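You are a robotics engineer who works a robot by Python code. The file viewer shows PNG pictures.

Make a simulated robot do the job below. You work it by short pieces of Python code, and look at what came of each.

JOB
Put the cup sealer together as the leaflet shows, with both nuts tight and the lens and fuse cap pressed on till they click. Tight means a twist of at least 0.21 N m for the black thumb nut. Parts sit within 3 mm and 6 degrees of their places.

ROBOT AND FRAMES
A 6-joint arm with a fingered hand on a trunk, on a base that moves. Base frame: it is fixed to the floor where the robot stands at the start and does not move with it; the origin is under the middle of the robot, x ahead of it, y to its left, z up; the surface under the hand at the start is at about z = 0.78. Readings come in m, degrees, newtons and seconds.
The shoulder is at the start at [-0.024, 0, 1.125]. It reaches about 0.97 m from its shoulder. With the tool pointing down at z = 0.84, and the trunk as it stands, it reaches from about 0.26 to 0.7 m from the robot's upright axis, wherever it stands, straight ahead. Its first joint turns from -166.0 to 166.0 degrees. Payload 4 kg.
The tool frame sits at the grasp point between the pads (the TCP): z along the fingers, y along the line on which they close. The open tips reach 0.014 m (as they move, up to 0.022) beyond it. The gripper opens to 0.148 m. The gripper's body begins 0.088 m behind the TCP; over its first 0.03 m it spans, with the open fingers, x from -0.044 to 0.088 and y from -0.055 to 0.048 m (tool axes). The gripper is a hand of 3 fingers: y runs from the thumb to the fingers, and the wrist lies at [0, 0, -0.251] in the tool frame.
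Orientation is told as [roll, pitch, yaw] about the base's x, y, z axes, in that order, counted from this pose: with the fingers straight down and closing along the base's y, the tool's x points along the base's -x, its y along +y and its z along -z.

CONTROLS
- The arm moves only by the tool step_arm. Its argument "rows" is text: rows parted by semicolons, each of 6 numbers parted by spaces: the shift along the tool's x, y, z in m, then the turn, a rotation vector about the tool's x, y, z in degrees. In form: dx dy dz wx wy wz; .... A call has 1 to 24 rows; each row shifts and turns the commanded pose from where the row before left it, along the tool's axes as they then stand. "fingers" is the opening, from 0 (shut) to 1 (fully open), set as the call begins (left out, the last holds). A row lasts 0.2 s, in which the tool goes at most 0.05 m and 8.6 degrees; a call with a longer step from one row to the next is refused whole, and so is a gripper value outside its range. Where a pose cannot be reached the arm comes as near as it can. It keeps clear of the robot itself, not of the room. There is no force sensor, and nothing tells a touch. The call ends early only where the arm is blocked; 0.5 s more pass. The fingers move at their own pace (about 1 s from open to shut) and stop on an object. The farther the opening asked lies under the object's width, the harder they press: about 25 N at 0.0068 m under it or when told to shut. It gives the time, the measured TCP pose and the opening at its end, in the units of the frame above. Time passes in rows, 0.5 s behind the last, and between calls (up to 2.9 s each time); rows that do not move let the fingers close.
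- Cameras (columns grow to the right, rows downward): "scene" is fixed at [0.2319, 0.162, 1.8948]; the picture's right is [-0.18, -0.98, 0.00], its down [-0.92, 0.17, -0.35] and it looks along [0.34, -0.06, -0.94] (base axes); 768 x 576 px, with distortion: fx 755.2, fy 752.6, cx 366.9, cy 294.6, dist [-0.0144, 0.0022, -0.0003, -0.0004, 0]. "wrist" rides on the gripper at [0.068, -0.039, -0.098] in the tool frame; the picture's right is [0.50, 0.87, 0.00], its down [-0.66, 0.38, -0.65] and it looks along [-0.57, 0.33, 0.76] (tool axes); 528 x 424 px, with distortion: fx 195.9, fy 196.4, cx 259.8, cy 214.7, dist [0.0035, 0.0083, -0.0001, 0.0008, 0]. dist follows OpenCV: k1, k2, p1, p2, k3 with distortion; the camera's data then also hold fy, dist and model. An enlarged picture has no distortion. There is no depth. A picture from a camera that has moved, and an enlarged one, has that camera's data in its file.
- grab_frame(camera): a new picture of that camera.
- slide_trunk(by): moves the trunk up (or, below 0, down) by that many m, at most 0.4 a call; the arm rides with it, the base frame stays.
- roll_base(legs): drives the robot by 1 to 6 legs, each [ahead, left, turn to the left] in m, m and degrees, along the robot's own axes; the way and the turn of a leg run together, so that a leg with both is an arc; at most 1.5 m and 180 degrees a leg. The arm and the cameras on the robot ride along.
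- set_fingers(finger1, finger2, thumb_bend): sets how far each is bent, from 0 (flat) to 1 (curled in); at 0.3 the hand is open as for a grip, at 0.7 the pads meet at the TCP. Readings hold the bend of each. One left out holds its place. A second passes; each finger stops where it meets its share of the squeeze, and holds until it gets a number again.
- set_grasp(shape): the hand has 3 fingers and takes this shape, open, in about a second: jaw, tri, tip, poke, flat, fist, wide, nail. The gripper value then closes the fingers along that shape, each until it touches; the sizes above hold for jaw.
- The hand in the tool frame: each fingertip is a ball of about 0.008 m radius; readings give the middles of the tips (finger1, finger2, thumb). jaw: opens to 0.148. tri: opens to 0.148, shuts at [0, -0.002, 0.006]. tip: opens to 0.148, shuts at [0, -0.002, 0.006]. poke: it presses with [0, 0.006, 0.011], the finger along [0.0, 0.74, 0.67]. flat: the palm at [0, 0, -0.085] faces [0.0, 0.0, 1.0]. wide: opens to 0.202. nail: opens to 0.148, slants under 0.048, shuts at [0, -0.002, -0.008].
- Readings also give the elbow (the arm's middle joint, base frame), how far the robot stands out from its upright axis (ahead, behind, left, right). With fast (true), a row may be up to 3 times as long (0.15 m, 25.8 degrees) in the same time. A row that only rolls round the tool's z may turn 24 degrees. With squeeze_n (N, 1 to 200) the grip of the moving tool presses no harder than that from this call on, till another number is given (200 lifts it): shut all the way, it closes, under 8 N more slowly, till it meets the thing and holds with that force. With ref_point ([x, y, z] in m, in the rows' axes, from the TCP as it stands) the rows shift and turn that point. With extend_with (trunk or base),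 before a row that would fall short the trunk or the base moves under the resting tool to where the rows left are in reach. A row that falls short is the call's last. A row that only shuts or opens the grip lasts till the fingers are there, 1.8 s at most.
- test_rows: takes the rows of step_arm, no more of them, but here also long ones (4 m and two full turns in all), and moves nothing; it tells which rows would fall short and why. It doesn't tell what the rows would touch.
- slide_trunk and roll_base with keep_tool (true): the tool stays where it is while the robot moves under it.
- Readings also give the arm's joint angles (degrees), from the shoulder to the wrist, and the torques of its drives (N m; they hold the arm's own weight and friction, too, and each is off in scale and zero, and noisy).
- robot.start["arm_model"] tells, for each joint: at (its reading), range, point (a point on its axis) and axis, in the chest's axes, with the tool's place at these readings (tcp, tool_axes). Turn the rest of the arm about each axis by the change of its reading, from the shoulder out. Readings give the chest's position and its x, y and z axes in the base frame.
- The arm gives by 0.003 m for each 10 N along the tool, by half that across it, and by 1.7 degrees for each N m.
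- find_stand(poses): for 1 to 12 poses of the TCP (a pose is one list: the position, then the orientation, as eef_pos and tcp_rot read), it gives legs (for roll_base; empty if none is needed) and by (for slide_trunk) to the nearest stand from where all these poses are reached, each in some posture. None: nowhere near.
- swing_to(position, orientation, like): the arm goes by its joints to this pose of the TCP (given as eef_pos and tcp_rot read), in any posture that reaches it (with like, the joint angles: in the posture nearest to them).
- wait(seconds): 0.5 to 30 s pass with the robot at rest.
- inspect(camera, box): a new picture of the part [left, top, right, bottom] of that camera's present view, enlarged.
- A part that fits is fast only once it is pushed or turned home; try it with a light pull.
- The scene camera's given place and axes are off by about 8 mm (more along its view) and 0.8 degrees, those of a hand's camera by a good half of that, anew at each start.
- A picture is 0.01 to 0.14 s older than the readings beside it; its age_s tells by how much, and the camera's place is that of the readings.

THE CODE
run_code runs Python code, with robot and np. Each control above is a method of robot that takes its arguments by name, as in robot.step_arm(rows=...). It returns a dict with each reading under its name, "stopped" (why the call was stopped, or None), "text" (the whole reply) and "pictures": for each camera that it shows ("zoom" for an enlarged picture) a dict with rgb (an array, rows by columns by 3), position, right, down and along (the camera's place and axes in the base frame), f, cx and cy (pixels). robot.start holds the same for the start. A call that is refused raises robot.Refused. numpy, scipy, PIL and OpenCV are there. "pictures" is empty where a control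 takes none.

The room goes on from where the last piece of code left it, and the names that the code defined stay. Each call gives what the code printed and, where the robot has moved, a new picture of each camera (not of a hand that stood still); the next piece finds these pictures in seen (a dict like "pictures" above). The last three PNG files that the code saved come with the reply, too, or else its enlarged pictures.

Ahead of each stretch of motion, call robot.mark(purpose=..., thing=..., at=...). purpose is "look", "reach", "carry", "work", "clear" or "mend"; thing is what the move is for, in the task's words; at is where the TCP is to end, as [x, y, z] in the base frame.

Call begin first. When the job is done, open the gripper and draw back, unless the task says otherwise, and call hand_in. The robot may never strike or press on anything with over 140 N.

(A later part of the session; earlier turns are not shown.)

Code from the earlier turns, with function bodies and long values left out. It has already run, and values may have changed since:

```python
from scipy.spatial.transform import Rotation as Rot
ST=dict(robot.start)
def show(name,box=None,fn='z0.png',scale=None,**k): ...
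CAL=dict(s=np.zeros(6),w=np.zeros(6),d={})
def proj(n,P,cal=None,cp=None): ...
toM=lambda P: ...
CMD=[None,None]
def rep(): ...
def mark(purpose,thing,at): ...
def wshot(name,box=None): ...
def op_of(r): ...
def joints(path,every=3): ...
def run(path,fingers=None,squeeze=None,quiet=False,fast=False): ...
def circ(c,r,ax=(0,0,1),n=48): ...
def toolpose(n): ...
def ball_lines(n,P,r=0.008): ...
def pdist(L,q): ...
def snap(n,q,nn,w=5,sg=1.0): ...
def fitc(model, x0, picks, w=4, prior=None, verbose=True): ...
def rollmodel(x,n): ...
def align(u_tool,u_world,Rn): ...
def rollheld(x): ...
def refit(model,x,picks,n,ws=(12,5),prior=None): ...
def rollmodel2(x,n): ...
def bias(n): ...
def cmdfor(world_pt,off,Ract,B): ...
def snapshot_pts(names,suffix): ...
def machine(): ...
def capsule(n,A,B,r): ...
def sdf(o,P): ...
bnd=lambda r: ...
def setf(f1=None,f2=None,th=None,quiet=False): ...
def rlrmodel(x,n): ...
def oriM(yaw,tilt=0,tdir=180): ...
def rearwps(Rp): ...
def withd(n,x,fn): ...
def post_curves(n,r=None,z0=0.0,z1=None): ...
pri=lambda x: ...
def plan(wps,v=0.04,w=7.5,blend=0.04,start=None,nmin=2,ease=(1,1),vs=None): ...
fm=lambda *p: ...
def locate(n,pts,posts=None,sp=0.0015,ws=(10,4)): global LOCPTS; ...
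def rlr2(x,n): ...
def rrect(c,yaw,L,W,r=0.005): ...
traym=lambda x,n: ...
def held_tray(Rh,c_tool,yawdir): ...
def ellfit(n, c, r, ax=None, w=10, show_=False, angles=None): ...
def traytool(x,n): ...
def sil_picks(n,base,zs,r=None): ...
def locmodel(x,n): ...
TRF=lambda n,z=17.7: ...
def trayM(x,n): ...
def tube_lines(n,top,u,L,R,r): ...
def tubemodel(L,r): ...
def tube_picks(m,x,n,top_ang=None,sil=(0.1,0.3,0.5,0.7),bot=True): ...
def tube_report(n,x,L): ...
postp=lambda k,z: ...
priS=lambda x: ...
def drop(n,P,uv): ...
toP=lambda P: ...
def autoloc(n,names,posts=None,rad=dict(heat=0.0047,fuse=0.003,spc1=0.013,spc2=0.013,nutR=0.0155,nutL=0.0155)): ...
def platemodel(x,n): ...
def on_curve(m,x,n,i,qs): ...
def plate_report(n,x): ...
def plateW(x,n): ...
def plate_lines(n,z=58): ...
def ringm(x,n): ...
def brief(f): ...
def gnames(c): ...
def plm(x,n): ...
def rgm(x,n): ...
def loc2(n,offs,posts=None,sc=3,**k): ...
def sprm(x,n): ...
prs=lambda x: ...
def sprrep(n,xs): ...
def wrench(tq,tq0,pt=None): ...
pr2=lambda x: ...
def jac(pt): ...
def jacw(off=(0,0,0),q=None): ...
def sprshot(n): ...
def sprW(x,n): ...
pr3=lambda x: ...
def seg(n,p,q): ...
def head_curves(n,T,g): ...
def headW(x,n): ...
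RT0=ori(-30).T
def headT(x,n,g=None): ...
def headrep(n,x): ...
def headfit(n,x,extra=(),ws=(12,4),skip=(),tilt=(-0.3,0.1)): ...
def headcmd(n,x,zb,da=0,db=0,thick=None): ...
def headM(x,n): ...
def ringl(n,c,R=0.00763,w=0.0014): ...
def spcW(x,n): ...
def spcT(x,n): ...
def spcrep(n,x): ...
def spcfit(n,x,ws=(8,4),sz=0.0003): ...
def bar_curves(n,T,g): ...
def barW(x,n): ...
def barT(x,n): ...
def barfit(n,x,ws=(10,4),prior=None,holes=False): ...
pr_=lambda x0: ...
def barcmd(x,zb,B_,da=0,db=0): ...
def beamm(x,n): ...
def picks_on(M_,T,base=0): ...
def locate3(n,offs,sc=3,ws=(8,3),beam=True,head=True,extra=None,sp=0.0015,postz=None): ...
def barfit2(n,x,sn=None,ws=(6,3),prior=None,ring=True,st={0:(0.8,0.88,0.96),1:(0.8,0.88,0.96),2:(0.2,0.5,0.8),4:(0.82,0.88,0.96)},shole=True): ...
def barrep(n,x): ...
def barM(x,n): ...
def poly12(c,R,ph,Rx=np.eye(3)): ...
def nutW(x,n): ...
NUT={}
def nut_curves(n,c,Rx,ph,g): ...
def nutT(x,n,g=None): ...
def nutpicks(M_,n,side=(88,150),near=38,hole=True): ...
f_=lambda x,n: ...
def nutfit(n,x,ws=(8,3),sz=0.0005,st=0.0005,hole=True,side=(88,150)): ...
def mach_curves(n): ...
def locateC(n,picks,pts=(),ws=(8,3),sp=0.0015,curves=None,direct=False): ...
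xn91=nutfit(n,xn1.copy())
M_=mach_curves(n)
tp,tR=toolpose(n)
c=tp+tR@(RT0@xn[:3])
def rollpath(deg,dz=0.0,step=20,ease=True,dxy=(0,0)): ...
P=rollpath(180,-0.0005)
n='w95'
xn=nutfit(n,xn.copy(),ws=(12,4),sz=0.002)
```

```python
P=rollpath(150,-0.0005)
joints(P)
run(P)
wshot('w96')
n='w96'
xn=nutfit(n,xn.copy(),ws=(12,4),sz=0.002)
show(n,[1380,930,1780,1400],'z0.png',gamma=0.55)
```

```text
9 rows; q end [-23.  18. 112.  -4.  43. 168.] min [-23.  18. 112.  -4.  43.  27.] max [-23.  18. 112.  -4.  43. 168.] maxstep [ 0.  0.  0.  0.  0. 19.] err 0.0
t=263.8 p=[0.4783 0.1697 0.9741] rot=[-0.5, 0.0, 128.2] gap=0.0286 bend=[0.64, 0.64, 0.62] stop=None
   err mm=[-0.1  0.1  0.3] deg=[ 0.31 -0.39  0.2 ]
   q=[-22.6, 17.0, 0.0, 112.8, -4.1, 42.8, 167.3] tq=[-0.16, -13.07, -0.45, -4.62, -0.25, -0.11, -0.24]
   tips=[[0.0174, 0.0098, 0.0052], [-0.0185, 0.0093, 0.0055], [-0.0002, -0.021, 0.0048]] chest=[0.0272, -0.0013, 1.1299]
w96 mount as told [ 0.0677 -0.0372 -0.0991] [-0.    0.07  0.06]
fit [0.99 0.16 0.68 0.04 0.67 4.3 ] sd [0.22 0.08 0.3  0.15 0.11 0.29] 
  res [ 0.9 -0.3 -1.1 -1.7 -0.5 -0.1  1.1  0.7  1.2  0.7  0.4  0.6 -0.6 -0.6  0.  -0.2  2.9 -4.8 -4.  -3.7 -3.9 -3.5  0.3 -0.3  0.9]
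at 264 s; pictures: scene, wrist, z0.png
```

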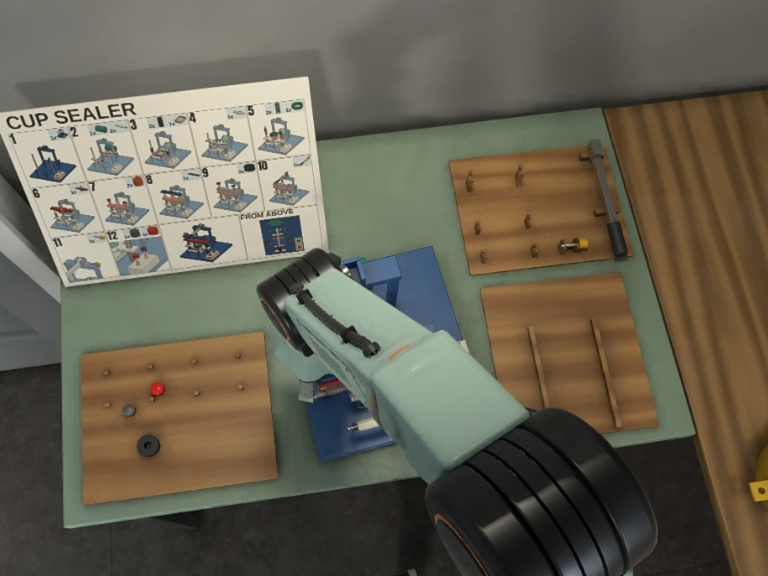

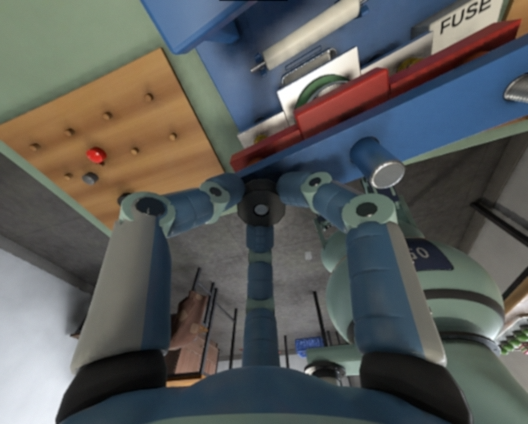

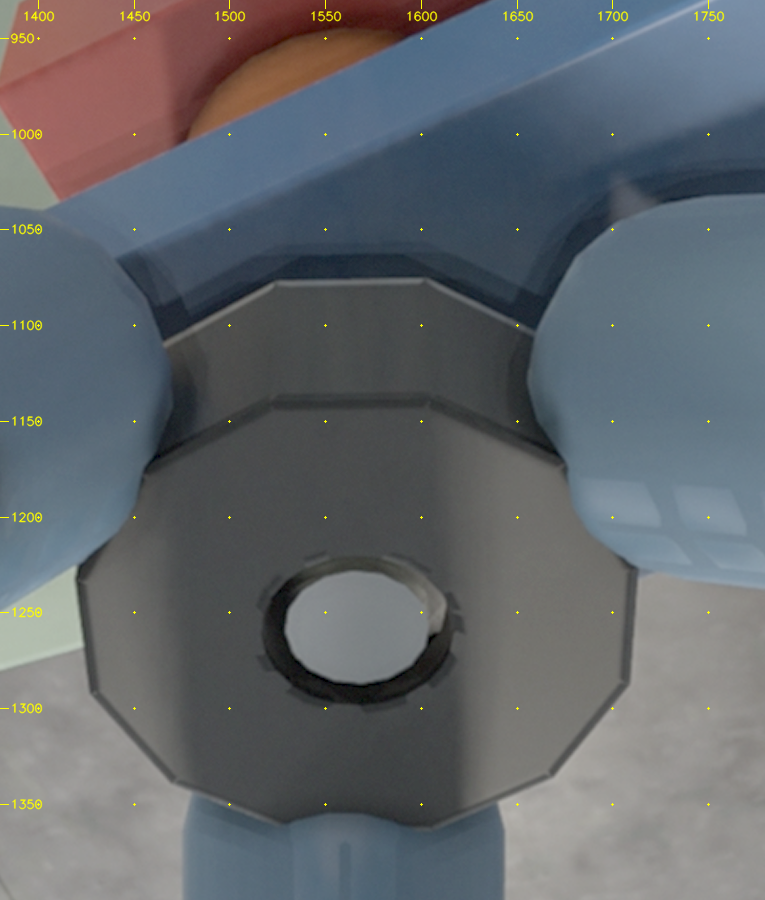

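```python
def wind_back(deg=330,dz=0.0,r=0.029,dxy=(0,0)):
    P=[tuple(CMD)]+rollpath(-deg,dz,step=23,dxy=dxy)
    run(P,fingers=op_of(r))
def stroke(deg=330,pitch=0.0015,sq=12,close=True,step=22):
    P=([tuple(CMD)] if close else [])+rollpath(deg,-pitch*deg/360,step=step)
    run(P,fingers=0 if close else None,squeeze=sq)
print(op_of(0.029), toM(CMD[0])*1e3)
mark('work','black thumb nut',postp('postL',177))
wind_back(330,0.0018)
wshot('w97',[180,60,400,260])
n='w97'
xn=nutfit(n,xn91.copy(),ws=(14,4),sz=0.002)
show(n,[1280,930,1880,1450],'z0.png',gamma=0.55,lines=nutT(xn,n))
```

```text
0.2837837837837838 [  1.7797  70.5324 173.7003]
t=268.2 p=[0.4774 0.1698 0.9757] rot=[0.2, -0.1, 98.3] gap=0.0442 bend=[0.59, 0.59, 0.58] stop=None
   err mm=[-1.   0.2  0.1] deg=[0.07 0.21 0.3 ]
   q=[-22.6, 17.1, 0.0, 112.6, -4.0, 43.4, -162.9] tq=[0.1, -15.65, -0.45, -5.67, -0.04, -0.11, -0.18]
   tips=[[0.0248, 0.0141, 0.0054], [-0.025, 0.0134, 0.0051], [-0.0001, -0.0285, 0.0052]] chest=[0.0275, -0.0012, 1.1299]
w97 mount as told [ 0.0685 -0.0358 -0.0973] [ 0.1  -0.01  0.  ]
fit [ 0.35 -0.29  0.93 -0.54  0.52  4.04] sd [0.22 0.09 0.29 0.16 0.11 0.3 ] 
  res [ 1.1  0.3 -0.5 -2.5  0.5 -0.8 -0.7  0.3 -0.5  0.3  1.1  1.2  0.7 -0.4 -0.5 -0.1  0.5  0.6  1.7 -3.9 -3.9 -3.8  1.3 -1.3  1. ]
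at 268 s; pictures: scene, wrist, z0.png
```

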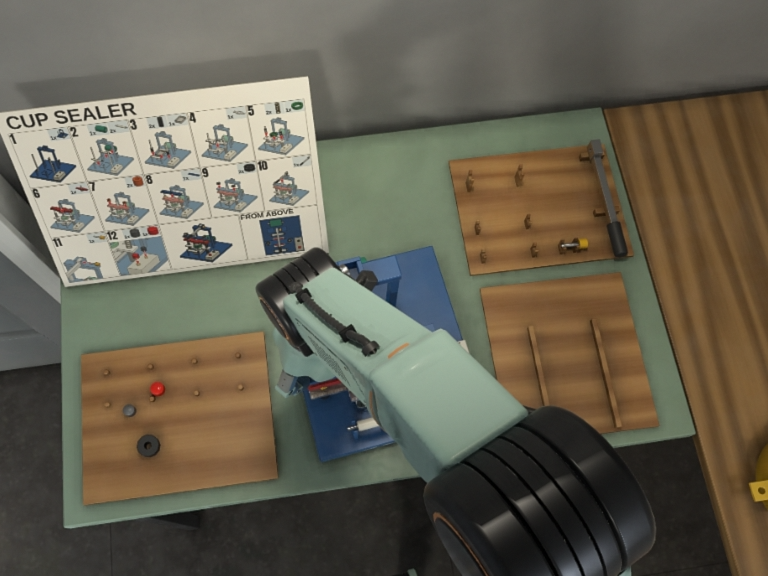

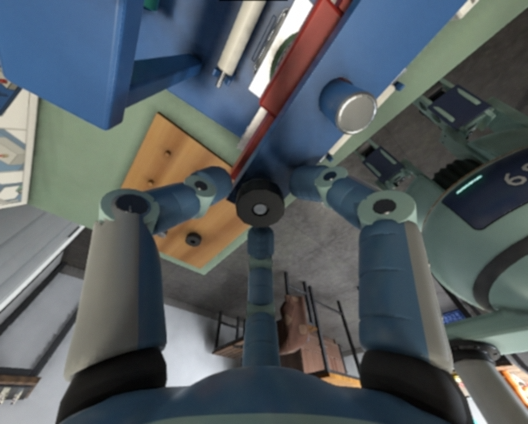

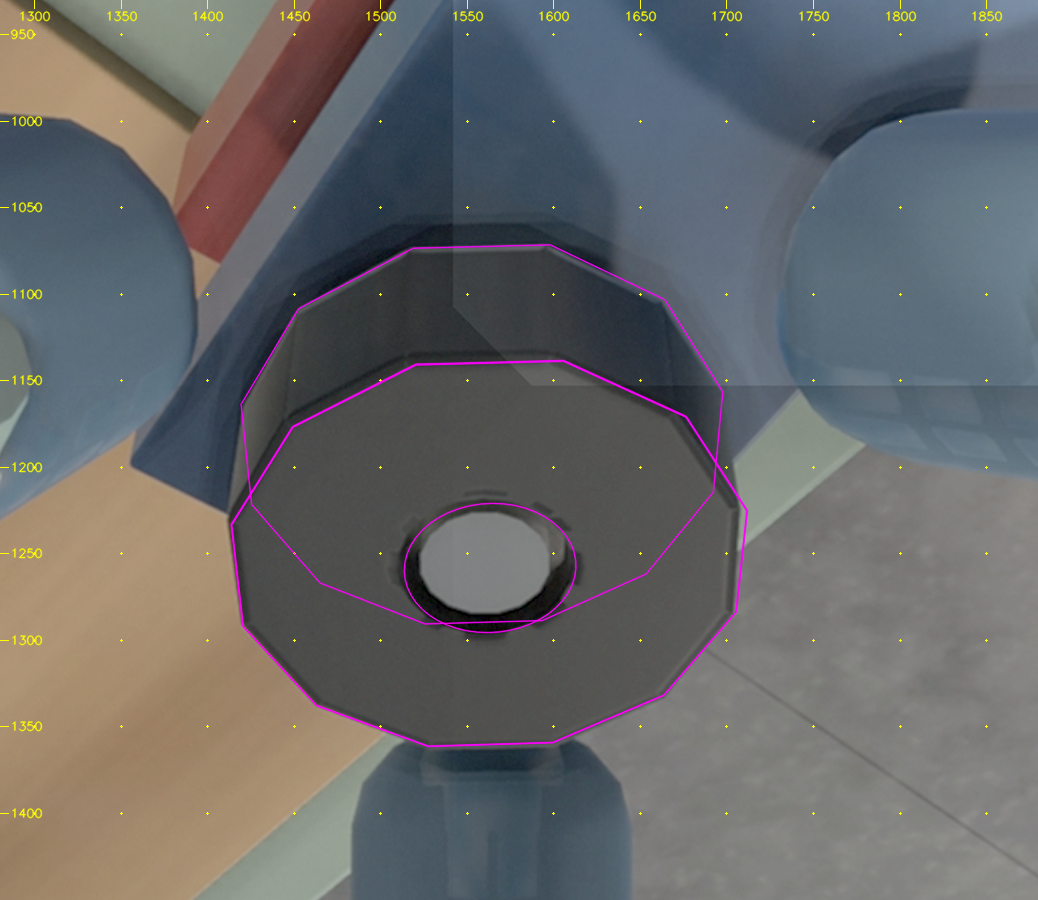

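```python
stroke(330)
wshot('w98',[180,60,400,260])
n='w98'
xn=nutfit(n,xn.copy(),ws=(14,4),sz=0.002,hole=False)
show(n,[1280,930,1880,1450],'z0.png',gamma=0.55,lines=nutT(xn,n))
```

```text
t=272.7 p=[0.4759 0.17   0.9731] rot=[-0.2, 0.0, 128.0] gap=0.0293 bend=[0.64, 0.63, 0.62] stop=None
   err mm=[-2.5  0.4 -1.1] deg=[ 0.12 -0.16  0.  ]
   q=[-22.7, 17.3, 0.0, 112.8, -4.2, 42.9, 167.6] tq=[-0.15, -16.08, -0.39, -5.59, -0.2, -0.17, -0.23]
   tips=[[0.0184, 0.0095, 0.0046], [-0.0176, 0.0096, 0.0047], [-0.0003, -0.0214, 0.0052]] chest=[0.0274, -0.0012, 1.1299]
w98 mount as told [ 0.069  -0.0389 -0.0973] [ 0.01  0.07 -0.  ]
fit [ 0.33 -0.2   1.4   0.01  0.61  5.53] sd [0.18 0.09 0.25 0.17 0.09 0.26] 
  res [ 2.8  0.7 -0.2 -1.  -1.1 -0.1 -1.1  0.4  0.2  1.   0.1  0.6 -0.9  0.5 -0.9 -0.6  0.1  0.3  0.   0.2  1.1  0.2]
at 273 s; pictures: scene, wrist, z0.png
```

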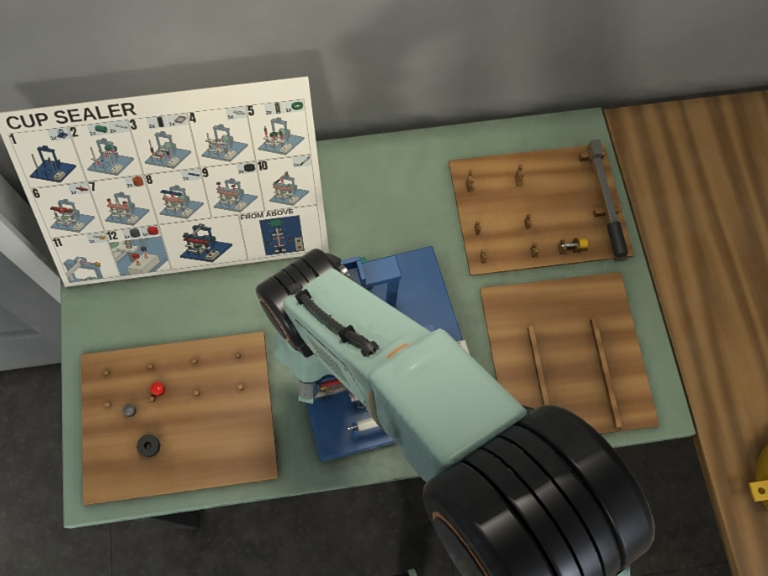

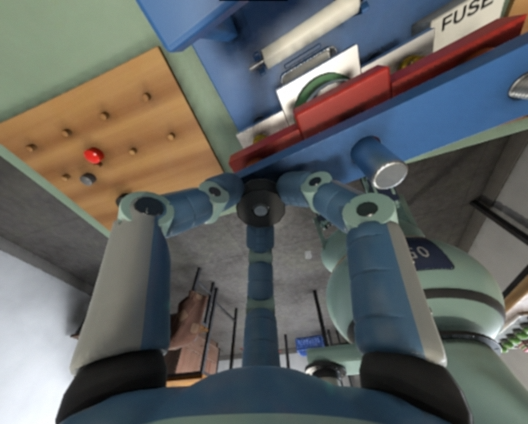

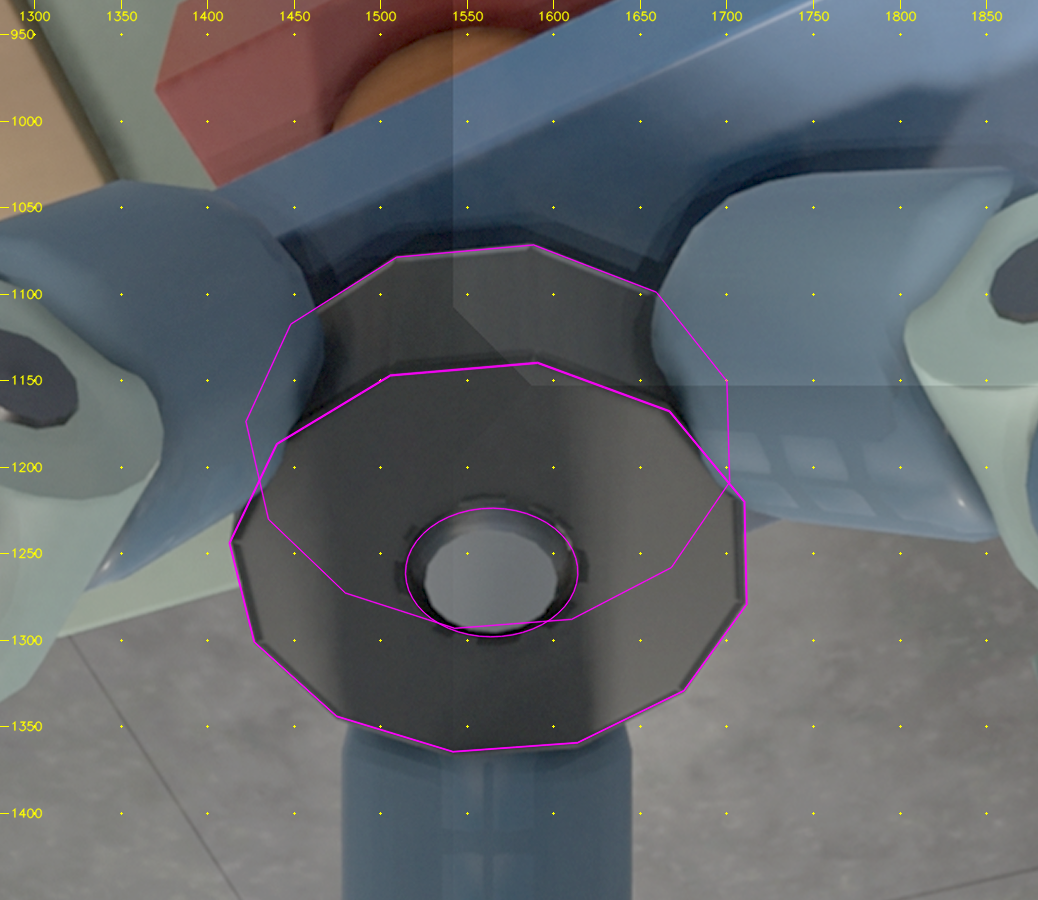

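```python
wind_back(330,0.0015)
stroke(330)
wshot('w99',[180,60,400,260])
n='w99'
xn=nutfit(n,xn91.copy(),ws=(14,4),sz=0.002,hole=False)
show(n,[1280,930,1880,1450],'z0.png',gamma=0.55,lines=nutT(xn,n))
```

```text
t=277.2 p=[0.4774 0.1684 0.9769] rot=[0.1, 0.1, 98.2] gap=0.0417 bend=[0.59, 0.59, 0.59] stop=None
   err mm=[-1.  -1.2  1.2] deg=[-0.11  0.08  0.2 ]
   q=[-22.7, 17.2, 0.0, 112.4, -4.3, 43.6, -162.6] tq=[-0.09, -15.99, -0.4, -5.61, -0.14, -0.16, -0.22]
   tips=[[0.0258, 0.0146, 0.0056], [-0.0252, 0.0135, 0.0053], [-0.0001, -0.0296, 0.0058]] chest=[0.0274, -0.0012, 1.1299]
t=281.4 p=[0.4778 0.1688 0.974 ] rot=[-0.1, -0.2, 127.8] gap=0.0249 bend=[0.64, 0.63, 0.63] stop=None
   err mm=[-0.6 -0.8 -0.3] deg=[ 0.22  0.04 -0.2 ]
   q=[-22.5, 17.2, 0.0, 112.7, -3.9, 43.0, 167.3] tq=[-0.25, -16.39, -0.36, -5.62, -0.03, -0.29, -0.2]
   tips=[[0.0171, 0.009, 0.0062], [-0.0191, 0.01, 0.0063], [0.0007, -0.0201, 0.0063]] chest=[0.0274, -0.0013, 1.1299]
w99 mount as told [ 0.0663 -0.0382 -0.0969] [ 0.17 -0.08 -0.16]
fit [ 0.94 -0.58 -0.53  0.11  0.68  6.01] sd [0.18 0.08 0.26 0.16 0.09 0.27] 
  res [-1.6  1.1  0.3 -0.5 -0.2 -0.7  0.1 -0.3  0.3  0.3  0.8 -0.2  0.2  0.1 -1.1 -1.   0.4  0.6  0.5  0.6 -0.   1.3]
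at 281 s; pictures: scene, wrist, z0.png
```

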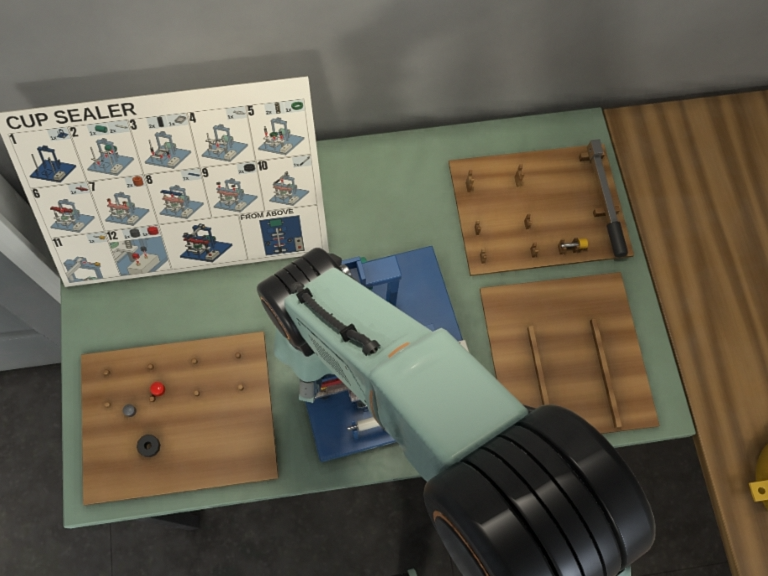

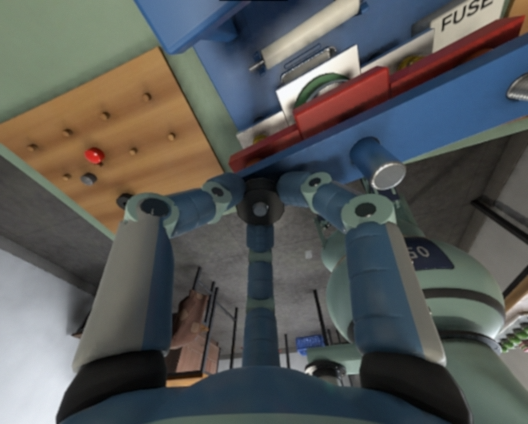

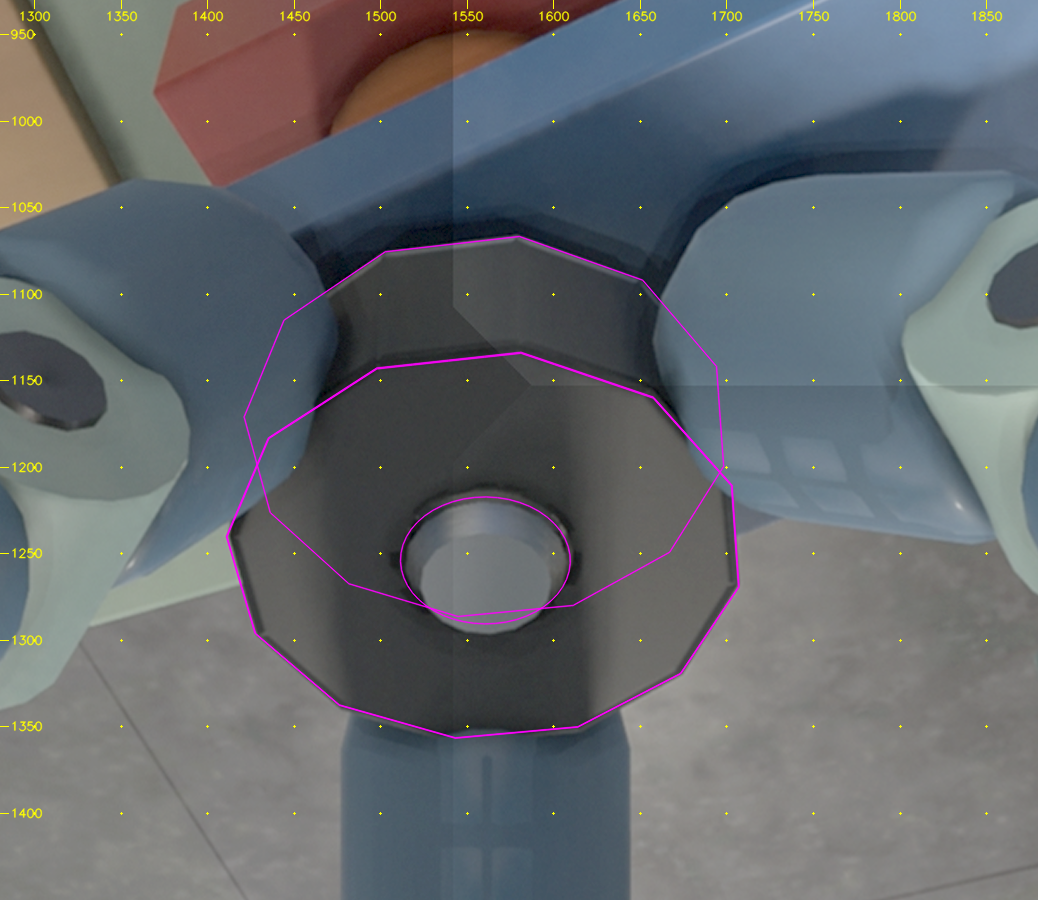

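```python
wind_back(334,0.0008)
stroke(270,sq=14)
wshot('w100')
n='w100'
xn=nutfit(n,xn91.copy(),ws=(14,4),sz=0.002,hole=False)
show(n,[1280,930,1880,1450],'z0.png',gamma=0.55,lines=nutT(xn,n))
```

```text
t=285.9 p=[0.4789 0.1693 0.9742] rot=[-0.1, -0.1, 102.2] gap=0.0408 bend=[0.58, 0.58, 0.59] stop=None
   err mm=[ 0.5 -0.3 -0.9] deg=[ 0.12 -0.08  0.2 ]
   q=[-22.7, 17.2, 0.0, 112.6, -4.3, 43.2, -166.5] tq=[0.04, -15.51, -0.5, -5.9, -0.02, -0.2, -0.22]
   tips=[[0.0247, 0.0152, 0.0062], [-0.026, 0.0149, 0.0067], [0.0006, -0.029, 0.0058]] chest=[0.0274, -0.0012, 1.1299]
t=289.8 p=[0.4776 0.1705 0.9721] rot=[-0.1, 0.0, -168.1] gap=0.0239 bend=[0.64, 0.63, 0.64] stop=None
   err mm=[-0.8  0.9 -1.9] deg=[ 0.1   0.02 -0.1 ]
   q=[-22.7, 17.5, 0.0, 112.4, -4.1, 43.2, 103.7] tq=[0.93, -17.8, -0.43, -5.85, -0.5, 0.22, -0.21]
   tips=[[0.0165, 0.01, 0.0049], [-0.0194, 0.0095, 0.006], [-0.001, -0.0198, 0.0061]] chest=[0.0276, -0.0009, 1.1299]
w100 mount as told [ 0.0674 -0.0395 -0.0979] [ 0.06 -0.09  0.05]
fit [ 2.18 -0.2  -1.57 -0.25  0.6   5.09] sd [0.29 0.11 0.43 0.24 0.11 0.34] 
  res [ 2.6  2.2 -1.2 -2.4 -3.4  1.2 -1.1  1.3  0.3  0.8 -0.2  0.5 -1.4 -0.5 -1.1  0.2  0.4 -1.8  1.4  0.  -0.7  1.1]
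at 290 s; pictures: scene, wrist, z0.png
```

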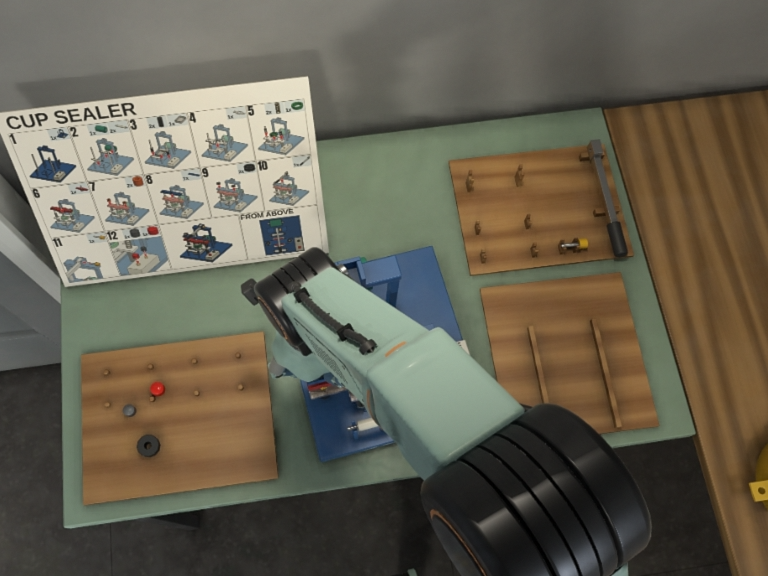

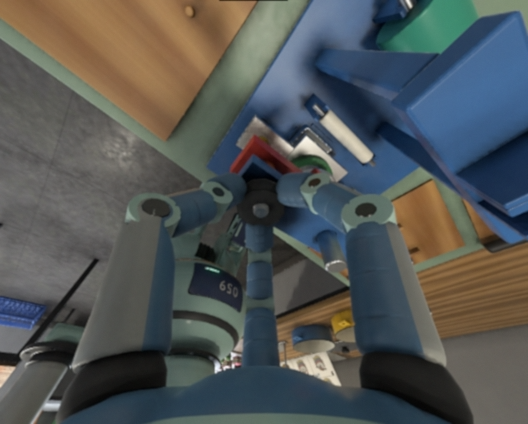

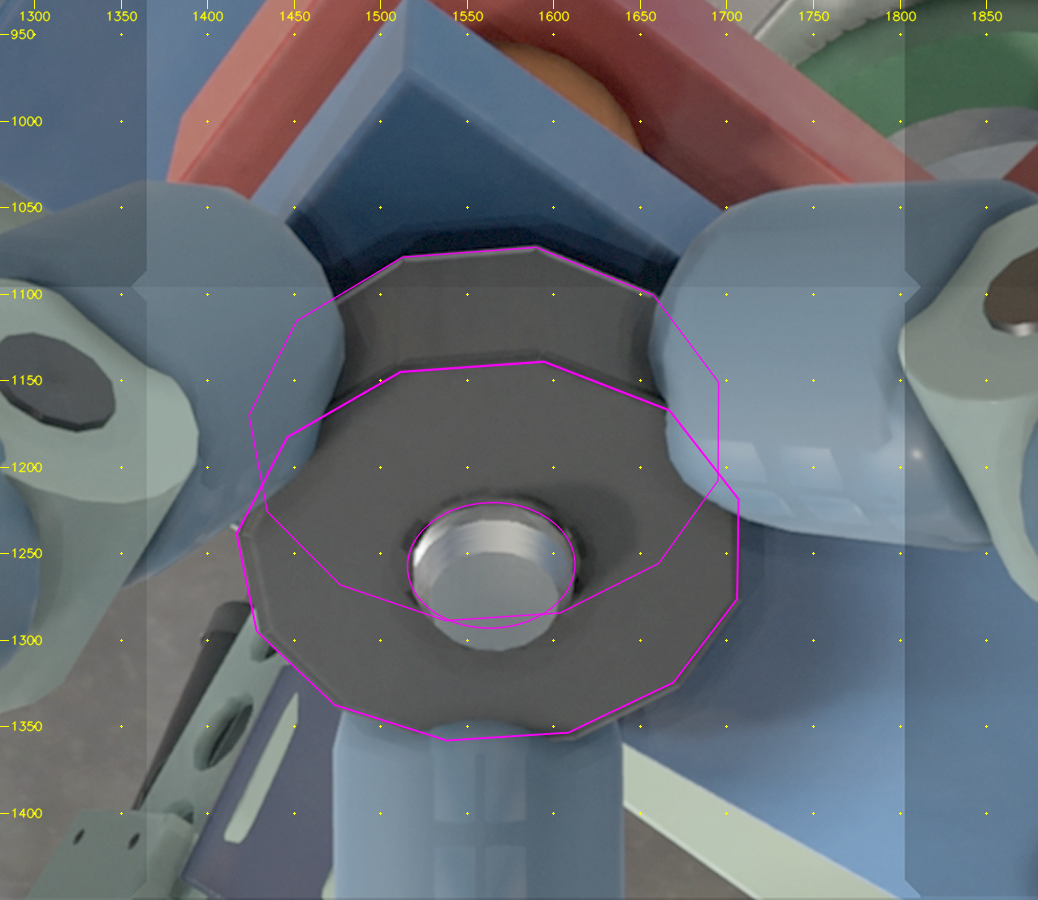

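```python
stroke(64,sq=14,close=False,step=16)
```

```text
t=291.2 p=[0.4795 0.1689 0.9726] rot=[-0.3, 0.0, 128.1] gap=0.0239 bend=[0.64, 0.63, 0.64] stop=None
   err mm=[ 1.1 -0.7 -1.1] deg=[ 0.18 -0.24  0.1 ]
   q=[-22.6, 17.3, 0.0, 112.7, -4.2, 42.7, 167.6] tq=[-0.65, -17.1, -0.44, -5.43, 0.27, 0.26, -0.21]
   tips=[[0.0165, 0.01, 0.0049], [-0.0194, 0.0095, 0.006], [0.0006, -0.0189, 0.0063]] chest=[0.0279, -0.0013, 1.1299]
at 291 s; pictures: scene, wrist
```

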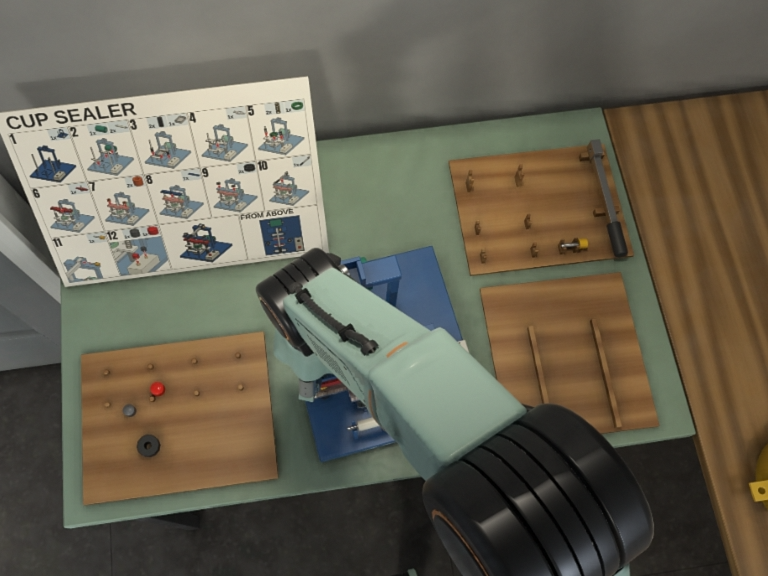

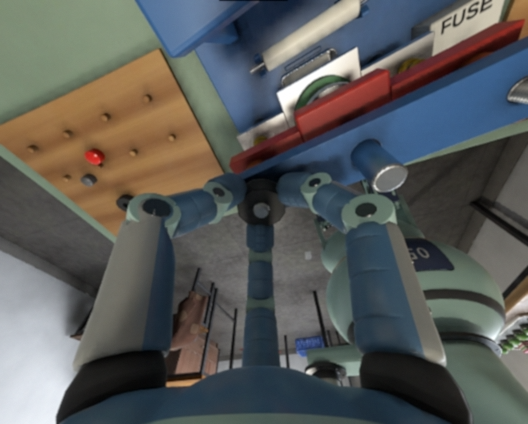

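```python
wind_back(330,-0.0003,dxy=(-0.0002,0))
stroke(80,sq=18,step=14)
```

```text
t=295.7 p=[0.4771 0.1688 0.9739] rot=[-0.1, -0.1, 98.1] gap=0.0419 bend=[0.58, 0.59, 0.59] stop=None
   err mm=[-1.1 -0.8  0.5] deg=[ 0.11 -0.09  0.1 ]
   q=[-22.6, 17.2, 0.0, 112.9, -4.3, 42.7, -162.5] tq=[-0.7, -16.35, -0.64, -5.38, -0.12, -0.21, -0.23]
   tips=[[0.0249, 0.015, 0.0061], [-0.0244, 0.0151, 0.0061], [0.0007, -0.029, 0.0058]] chest=[0.0275, -0.0012, 1.1299]
t=298.1 p=[0.4773 0.1689 0.9736] rot=[0.0, -0.2, 18.1] gap=0.0255 bend=[0.64, 0.63, 0.63] stop=None
   err mm=[-0.9 -0.7  0.5] deg=[ 0.06 -0.19  0.1 ]
   q=[-22.7, 17.3, 0.0, 112.9, -4.4, 42.7, -82.3] tq=[-0.52, -16.09, -0.37, -5.68, -0.16, -0.19, -0.18]
   tips=[[0.0167, 0.01, 0.0044], [-0.0176, 0.0099, 0.0064], [0.0004, -0.0196, 0.0064]] chest=[0.0274, -0.0013, 1.1299]
at 298 s; pictures: scene, wrist
```

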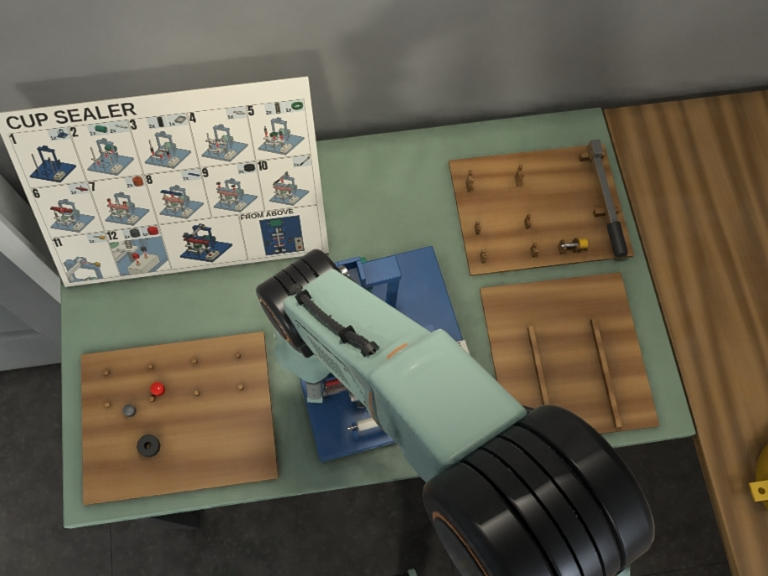

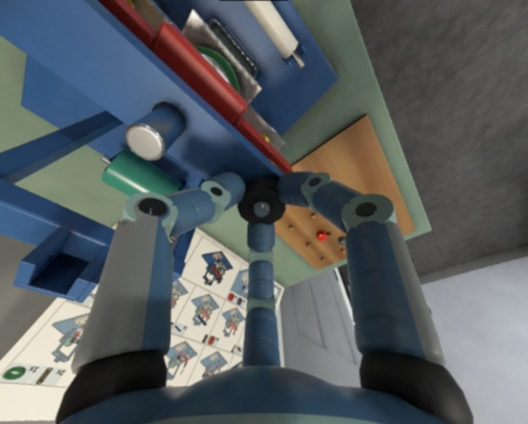

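```python
def tq7(): return ST['joint torques'][6]
for k in range(9):
    if ST['joint angles'][6]>142: break
    run(rollpath(26,-0.0001,step=13,ease=False),quiet=True)
    print(ST['time_s'],ST['joint angles'][6],ST['joint torques'],ST['bend'])
    if abs(tq7()+0.21)>0.1: break
rep()
```

```text
299.2 -56.3 [0.49, -16.62, -0.39, -6.64, -0.18, -0.68, -0.19] [0.64, 0.64, 0.63]
300.0 -30.3 [-0.39, -15.86, -0.47, -5.94, 0.02, -0.13, -0.24] [0.64, 0.63, 0.63]
300.9 -4.0 [0.18, -15.98, -0.5, -6.44, 0.02, -0.36, -0.18] [0.64, 0.64, 0.63]
301.8 22.0 [0.54, -15.97, -0.29, -6.83, -0.34, -0.51, -0.13] [0.64, 0.64, 0.63]
302.6 47.7 [0.22, -16.02, -0.44, -6.27, -0.09, -0.37, -0.03] [0.64, 0.64, 0.63]
t=302.6 p=[0.476  0.1702 0.9718] rot=[0.1, -0.2, -111.7] gap=0.0257 bend=[0.64, 0.64, 0.63] stop=None
   err mm=[-2.2  0.6 -0.8] deg=[-0.22 -0.02  0.3 ]
   q=[-22.8, 17.4, 0.0, 112.8, -4.5, 42.8, 47.7] tq=[0.22, -16.02, -0.44, -6.27, -0.09, -0.37, -0.03]
   tips=[[0.0196, 0.008, 0.0056], [-0.0158, 0.012, 0.0057], [0.0002, -0.0204, 0.005]] chest=[0.0274, -0.0011, 1.1299]
at 303 s; pictures: scene, wrist
```

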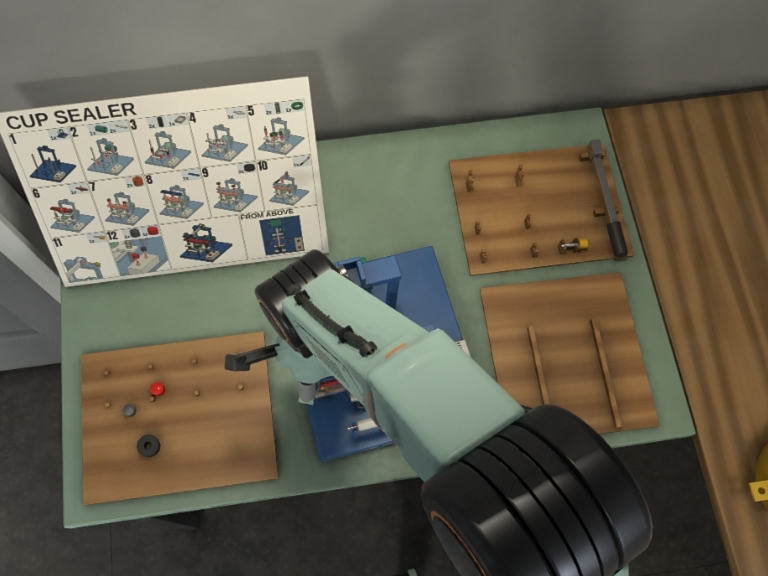

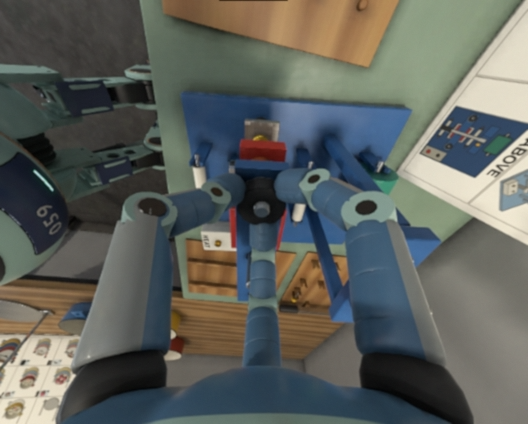

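```python
wshot('w101')
n='w101'
xa=nutfit(n,xn91.copy(),ws=(14,4),sz=0.002,hole=False)
run(rollpath(20,-0.0000,step=7,ease=False))
wshot('w102',[180,60,400,260])
n='w102'
xb=nutfit(n,xa.copy(),ws=(14,4),sz=0.002,hole=False)
show('w101',[1280,930,1880,1450],'z0.png',gamma=0.55,lines=nutT(xa,'w101'))
show(n,[1280,930,1880,1450],'z1.png',gamma=0.55,lines=nutT(xb,n))
```

```text
w101 mount as told [ 0.0676 -0.0401 -0.0971] [0.02 0.11 0.21]
fit [ 0.63  0.44 -1.33 -0.05  0.13  2.05] sd [0.15 0.06 0.22 0.13 0.08 0.22] 
  res [-0.6  0.2  0.4 -0.3  0.1  0.2  0.1  0.1 -0.1 -0.2 -0.2  0.1  0.3 -0.1 -0.2  0.2  0.1 -0.5  0.4  0.2 -0.3  0.2]
t=303.8 p=[0.4764 0.1703 0.972 ] rot=[-0.2, 0.0, -131.3] gap=0.025 bend=[0.64, 0.64, 0.63] stop=None
   err mm=[-1.8  0.7 -0.6] deg=[0.13 0.15 0.7 ]
   q=[-22.7, 17.4, 0.0, 112.8, -4.1, 42.8, 66.8] tq=[0.97, -17.66, -0.52, -6.36, 0.07, 0.12, 0.09]
   tips=[[0.0179, 0.0085, 0.0047], [-0.0158, 0.012, 0.0057], [0.0005, -0.0201, 0.006]] chest=[0.0276, -0.001, 1.1299]
w102 mount as told [ 0.0674 -0.0384 -0.0985] [-0.07  0.1   0.02]
fit [ 0.86  0.51 -1.32 -0.4   0.14  2.53] sd [0.2  0.1  0.28 0.19 0.1  0.28] 
  res [-0.6  1.7  0.7 -0.7  0.7 -1.3  0.3  0.1  0.2 -0.3 -1.9  0.8 -0.   0.8  0.1 -0.2 -0.4 -0.3  0.  -0.7  0. ]
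at 304 s; pictures: scene, wrist, z0.png, z1.png
```

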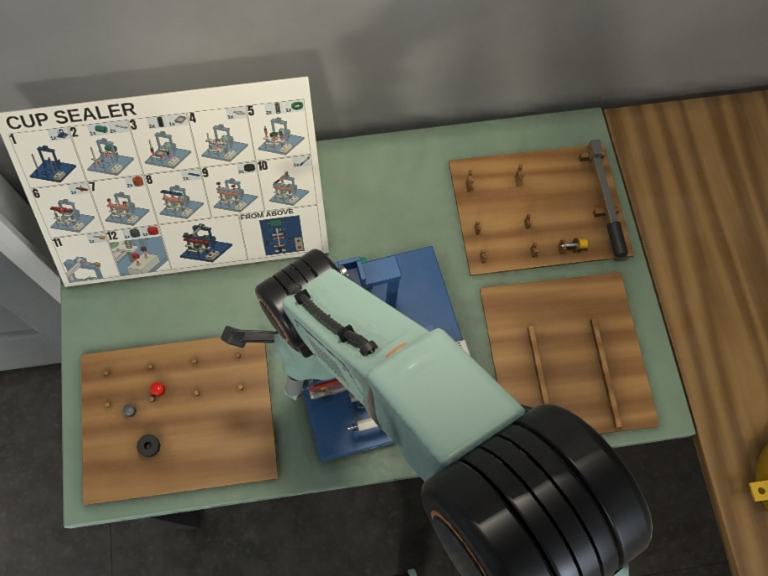

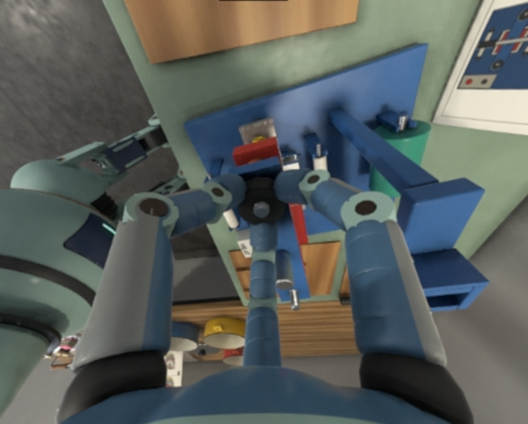

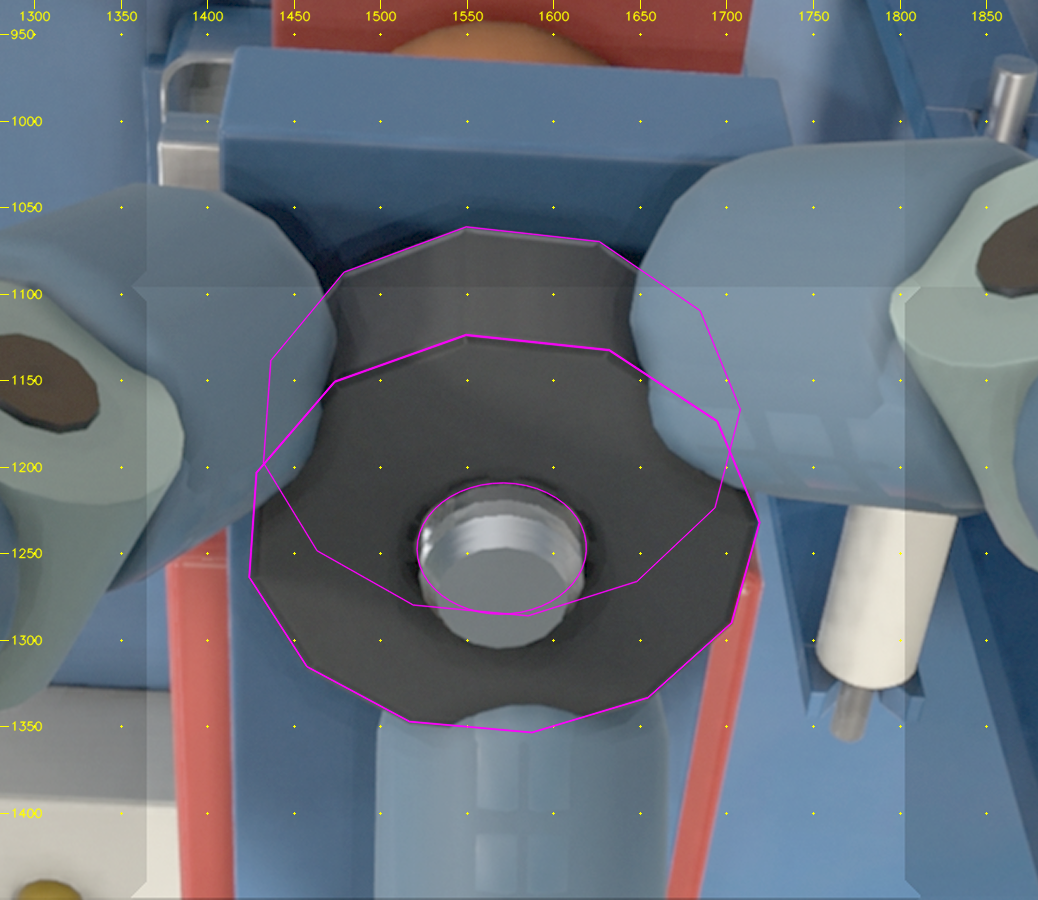

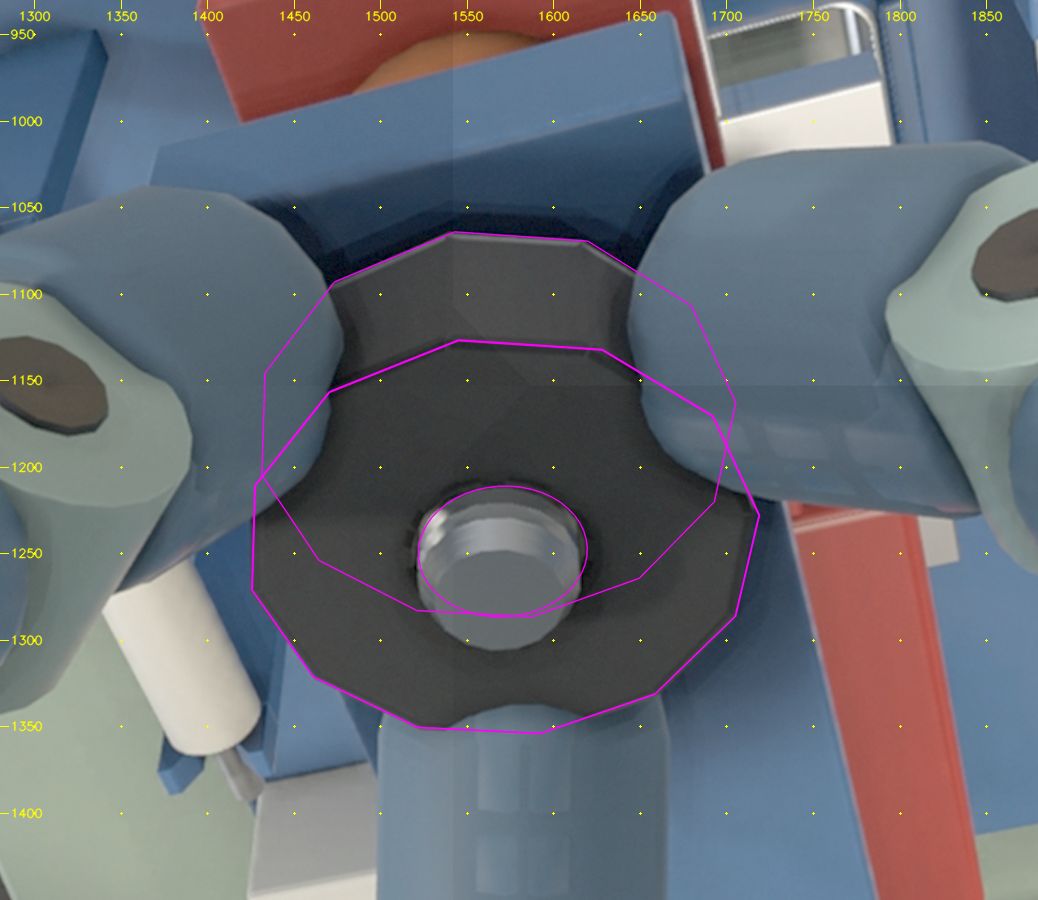

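```python
run(rollpath(12,0,step=6,ease=False))
wshot('w103')
n='w103'
xc=nutfit(n,xb.copy(),ws=(14,4),sz=0.002,hole=False)
show(n,[1280,930,1880,1450],'z0.png',gamma=0.55,lines=nutT(xc,n))
print(NUT['nutL'])
```

```text
t=304.7 p=[0.4786 0.1701 0.9725] rot=[0.0, -0.2, -143.1] gap=0.0254 bend=[0.64, 0.63, 0.63] stop=None
   err mm=[ 0.4  0.5 -0.1] deg=[-0.12  0.16  0.9 ]
   q=[-22.7, 17.6, 0.0, 112.5, -4.2, 43.1, 78.8] tq=[1.77, -15.73, -0.28, -5.34, -0.21, 0.22, 0.21]
   tips=[[0.0182, 0.0063, 0.0044], [-0.0171, 0.0117, 0.0056], [0.0, -0.0201, 0.0056]] chest=[0.0276, -0.0009, 1.1299]
w103 mount as told [ 0.0656 -0.0409 -0.0982] [-0.    0.12  0.06]
fit [ 1.24 -0.13 -1.28  0.01 -0.01  3.55] sd [0.2  0.13 0.31 0.27 0.14 0.34] 
  res [-1.1  1.   1.  -4.9  2.1 -0.  -1.   0.  -1.  -0.   2.8  0.  -0.3  0.1  0.   0.1  0.   0.8 -0.3]
[ 0.4442  0.4328  0.8033 -0.0003  0.0158  0.0141  0.0053]
at 305 s; pictures: scene, wrist, z0.png
```

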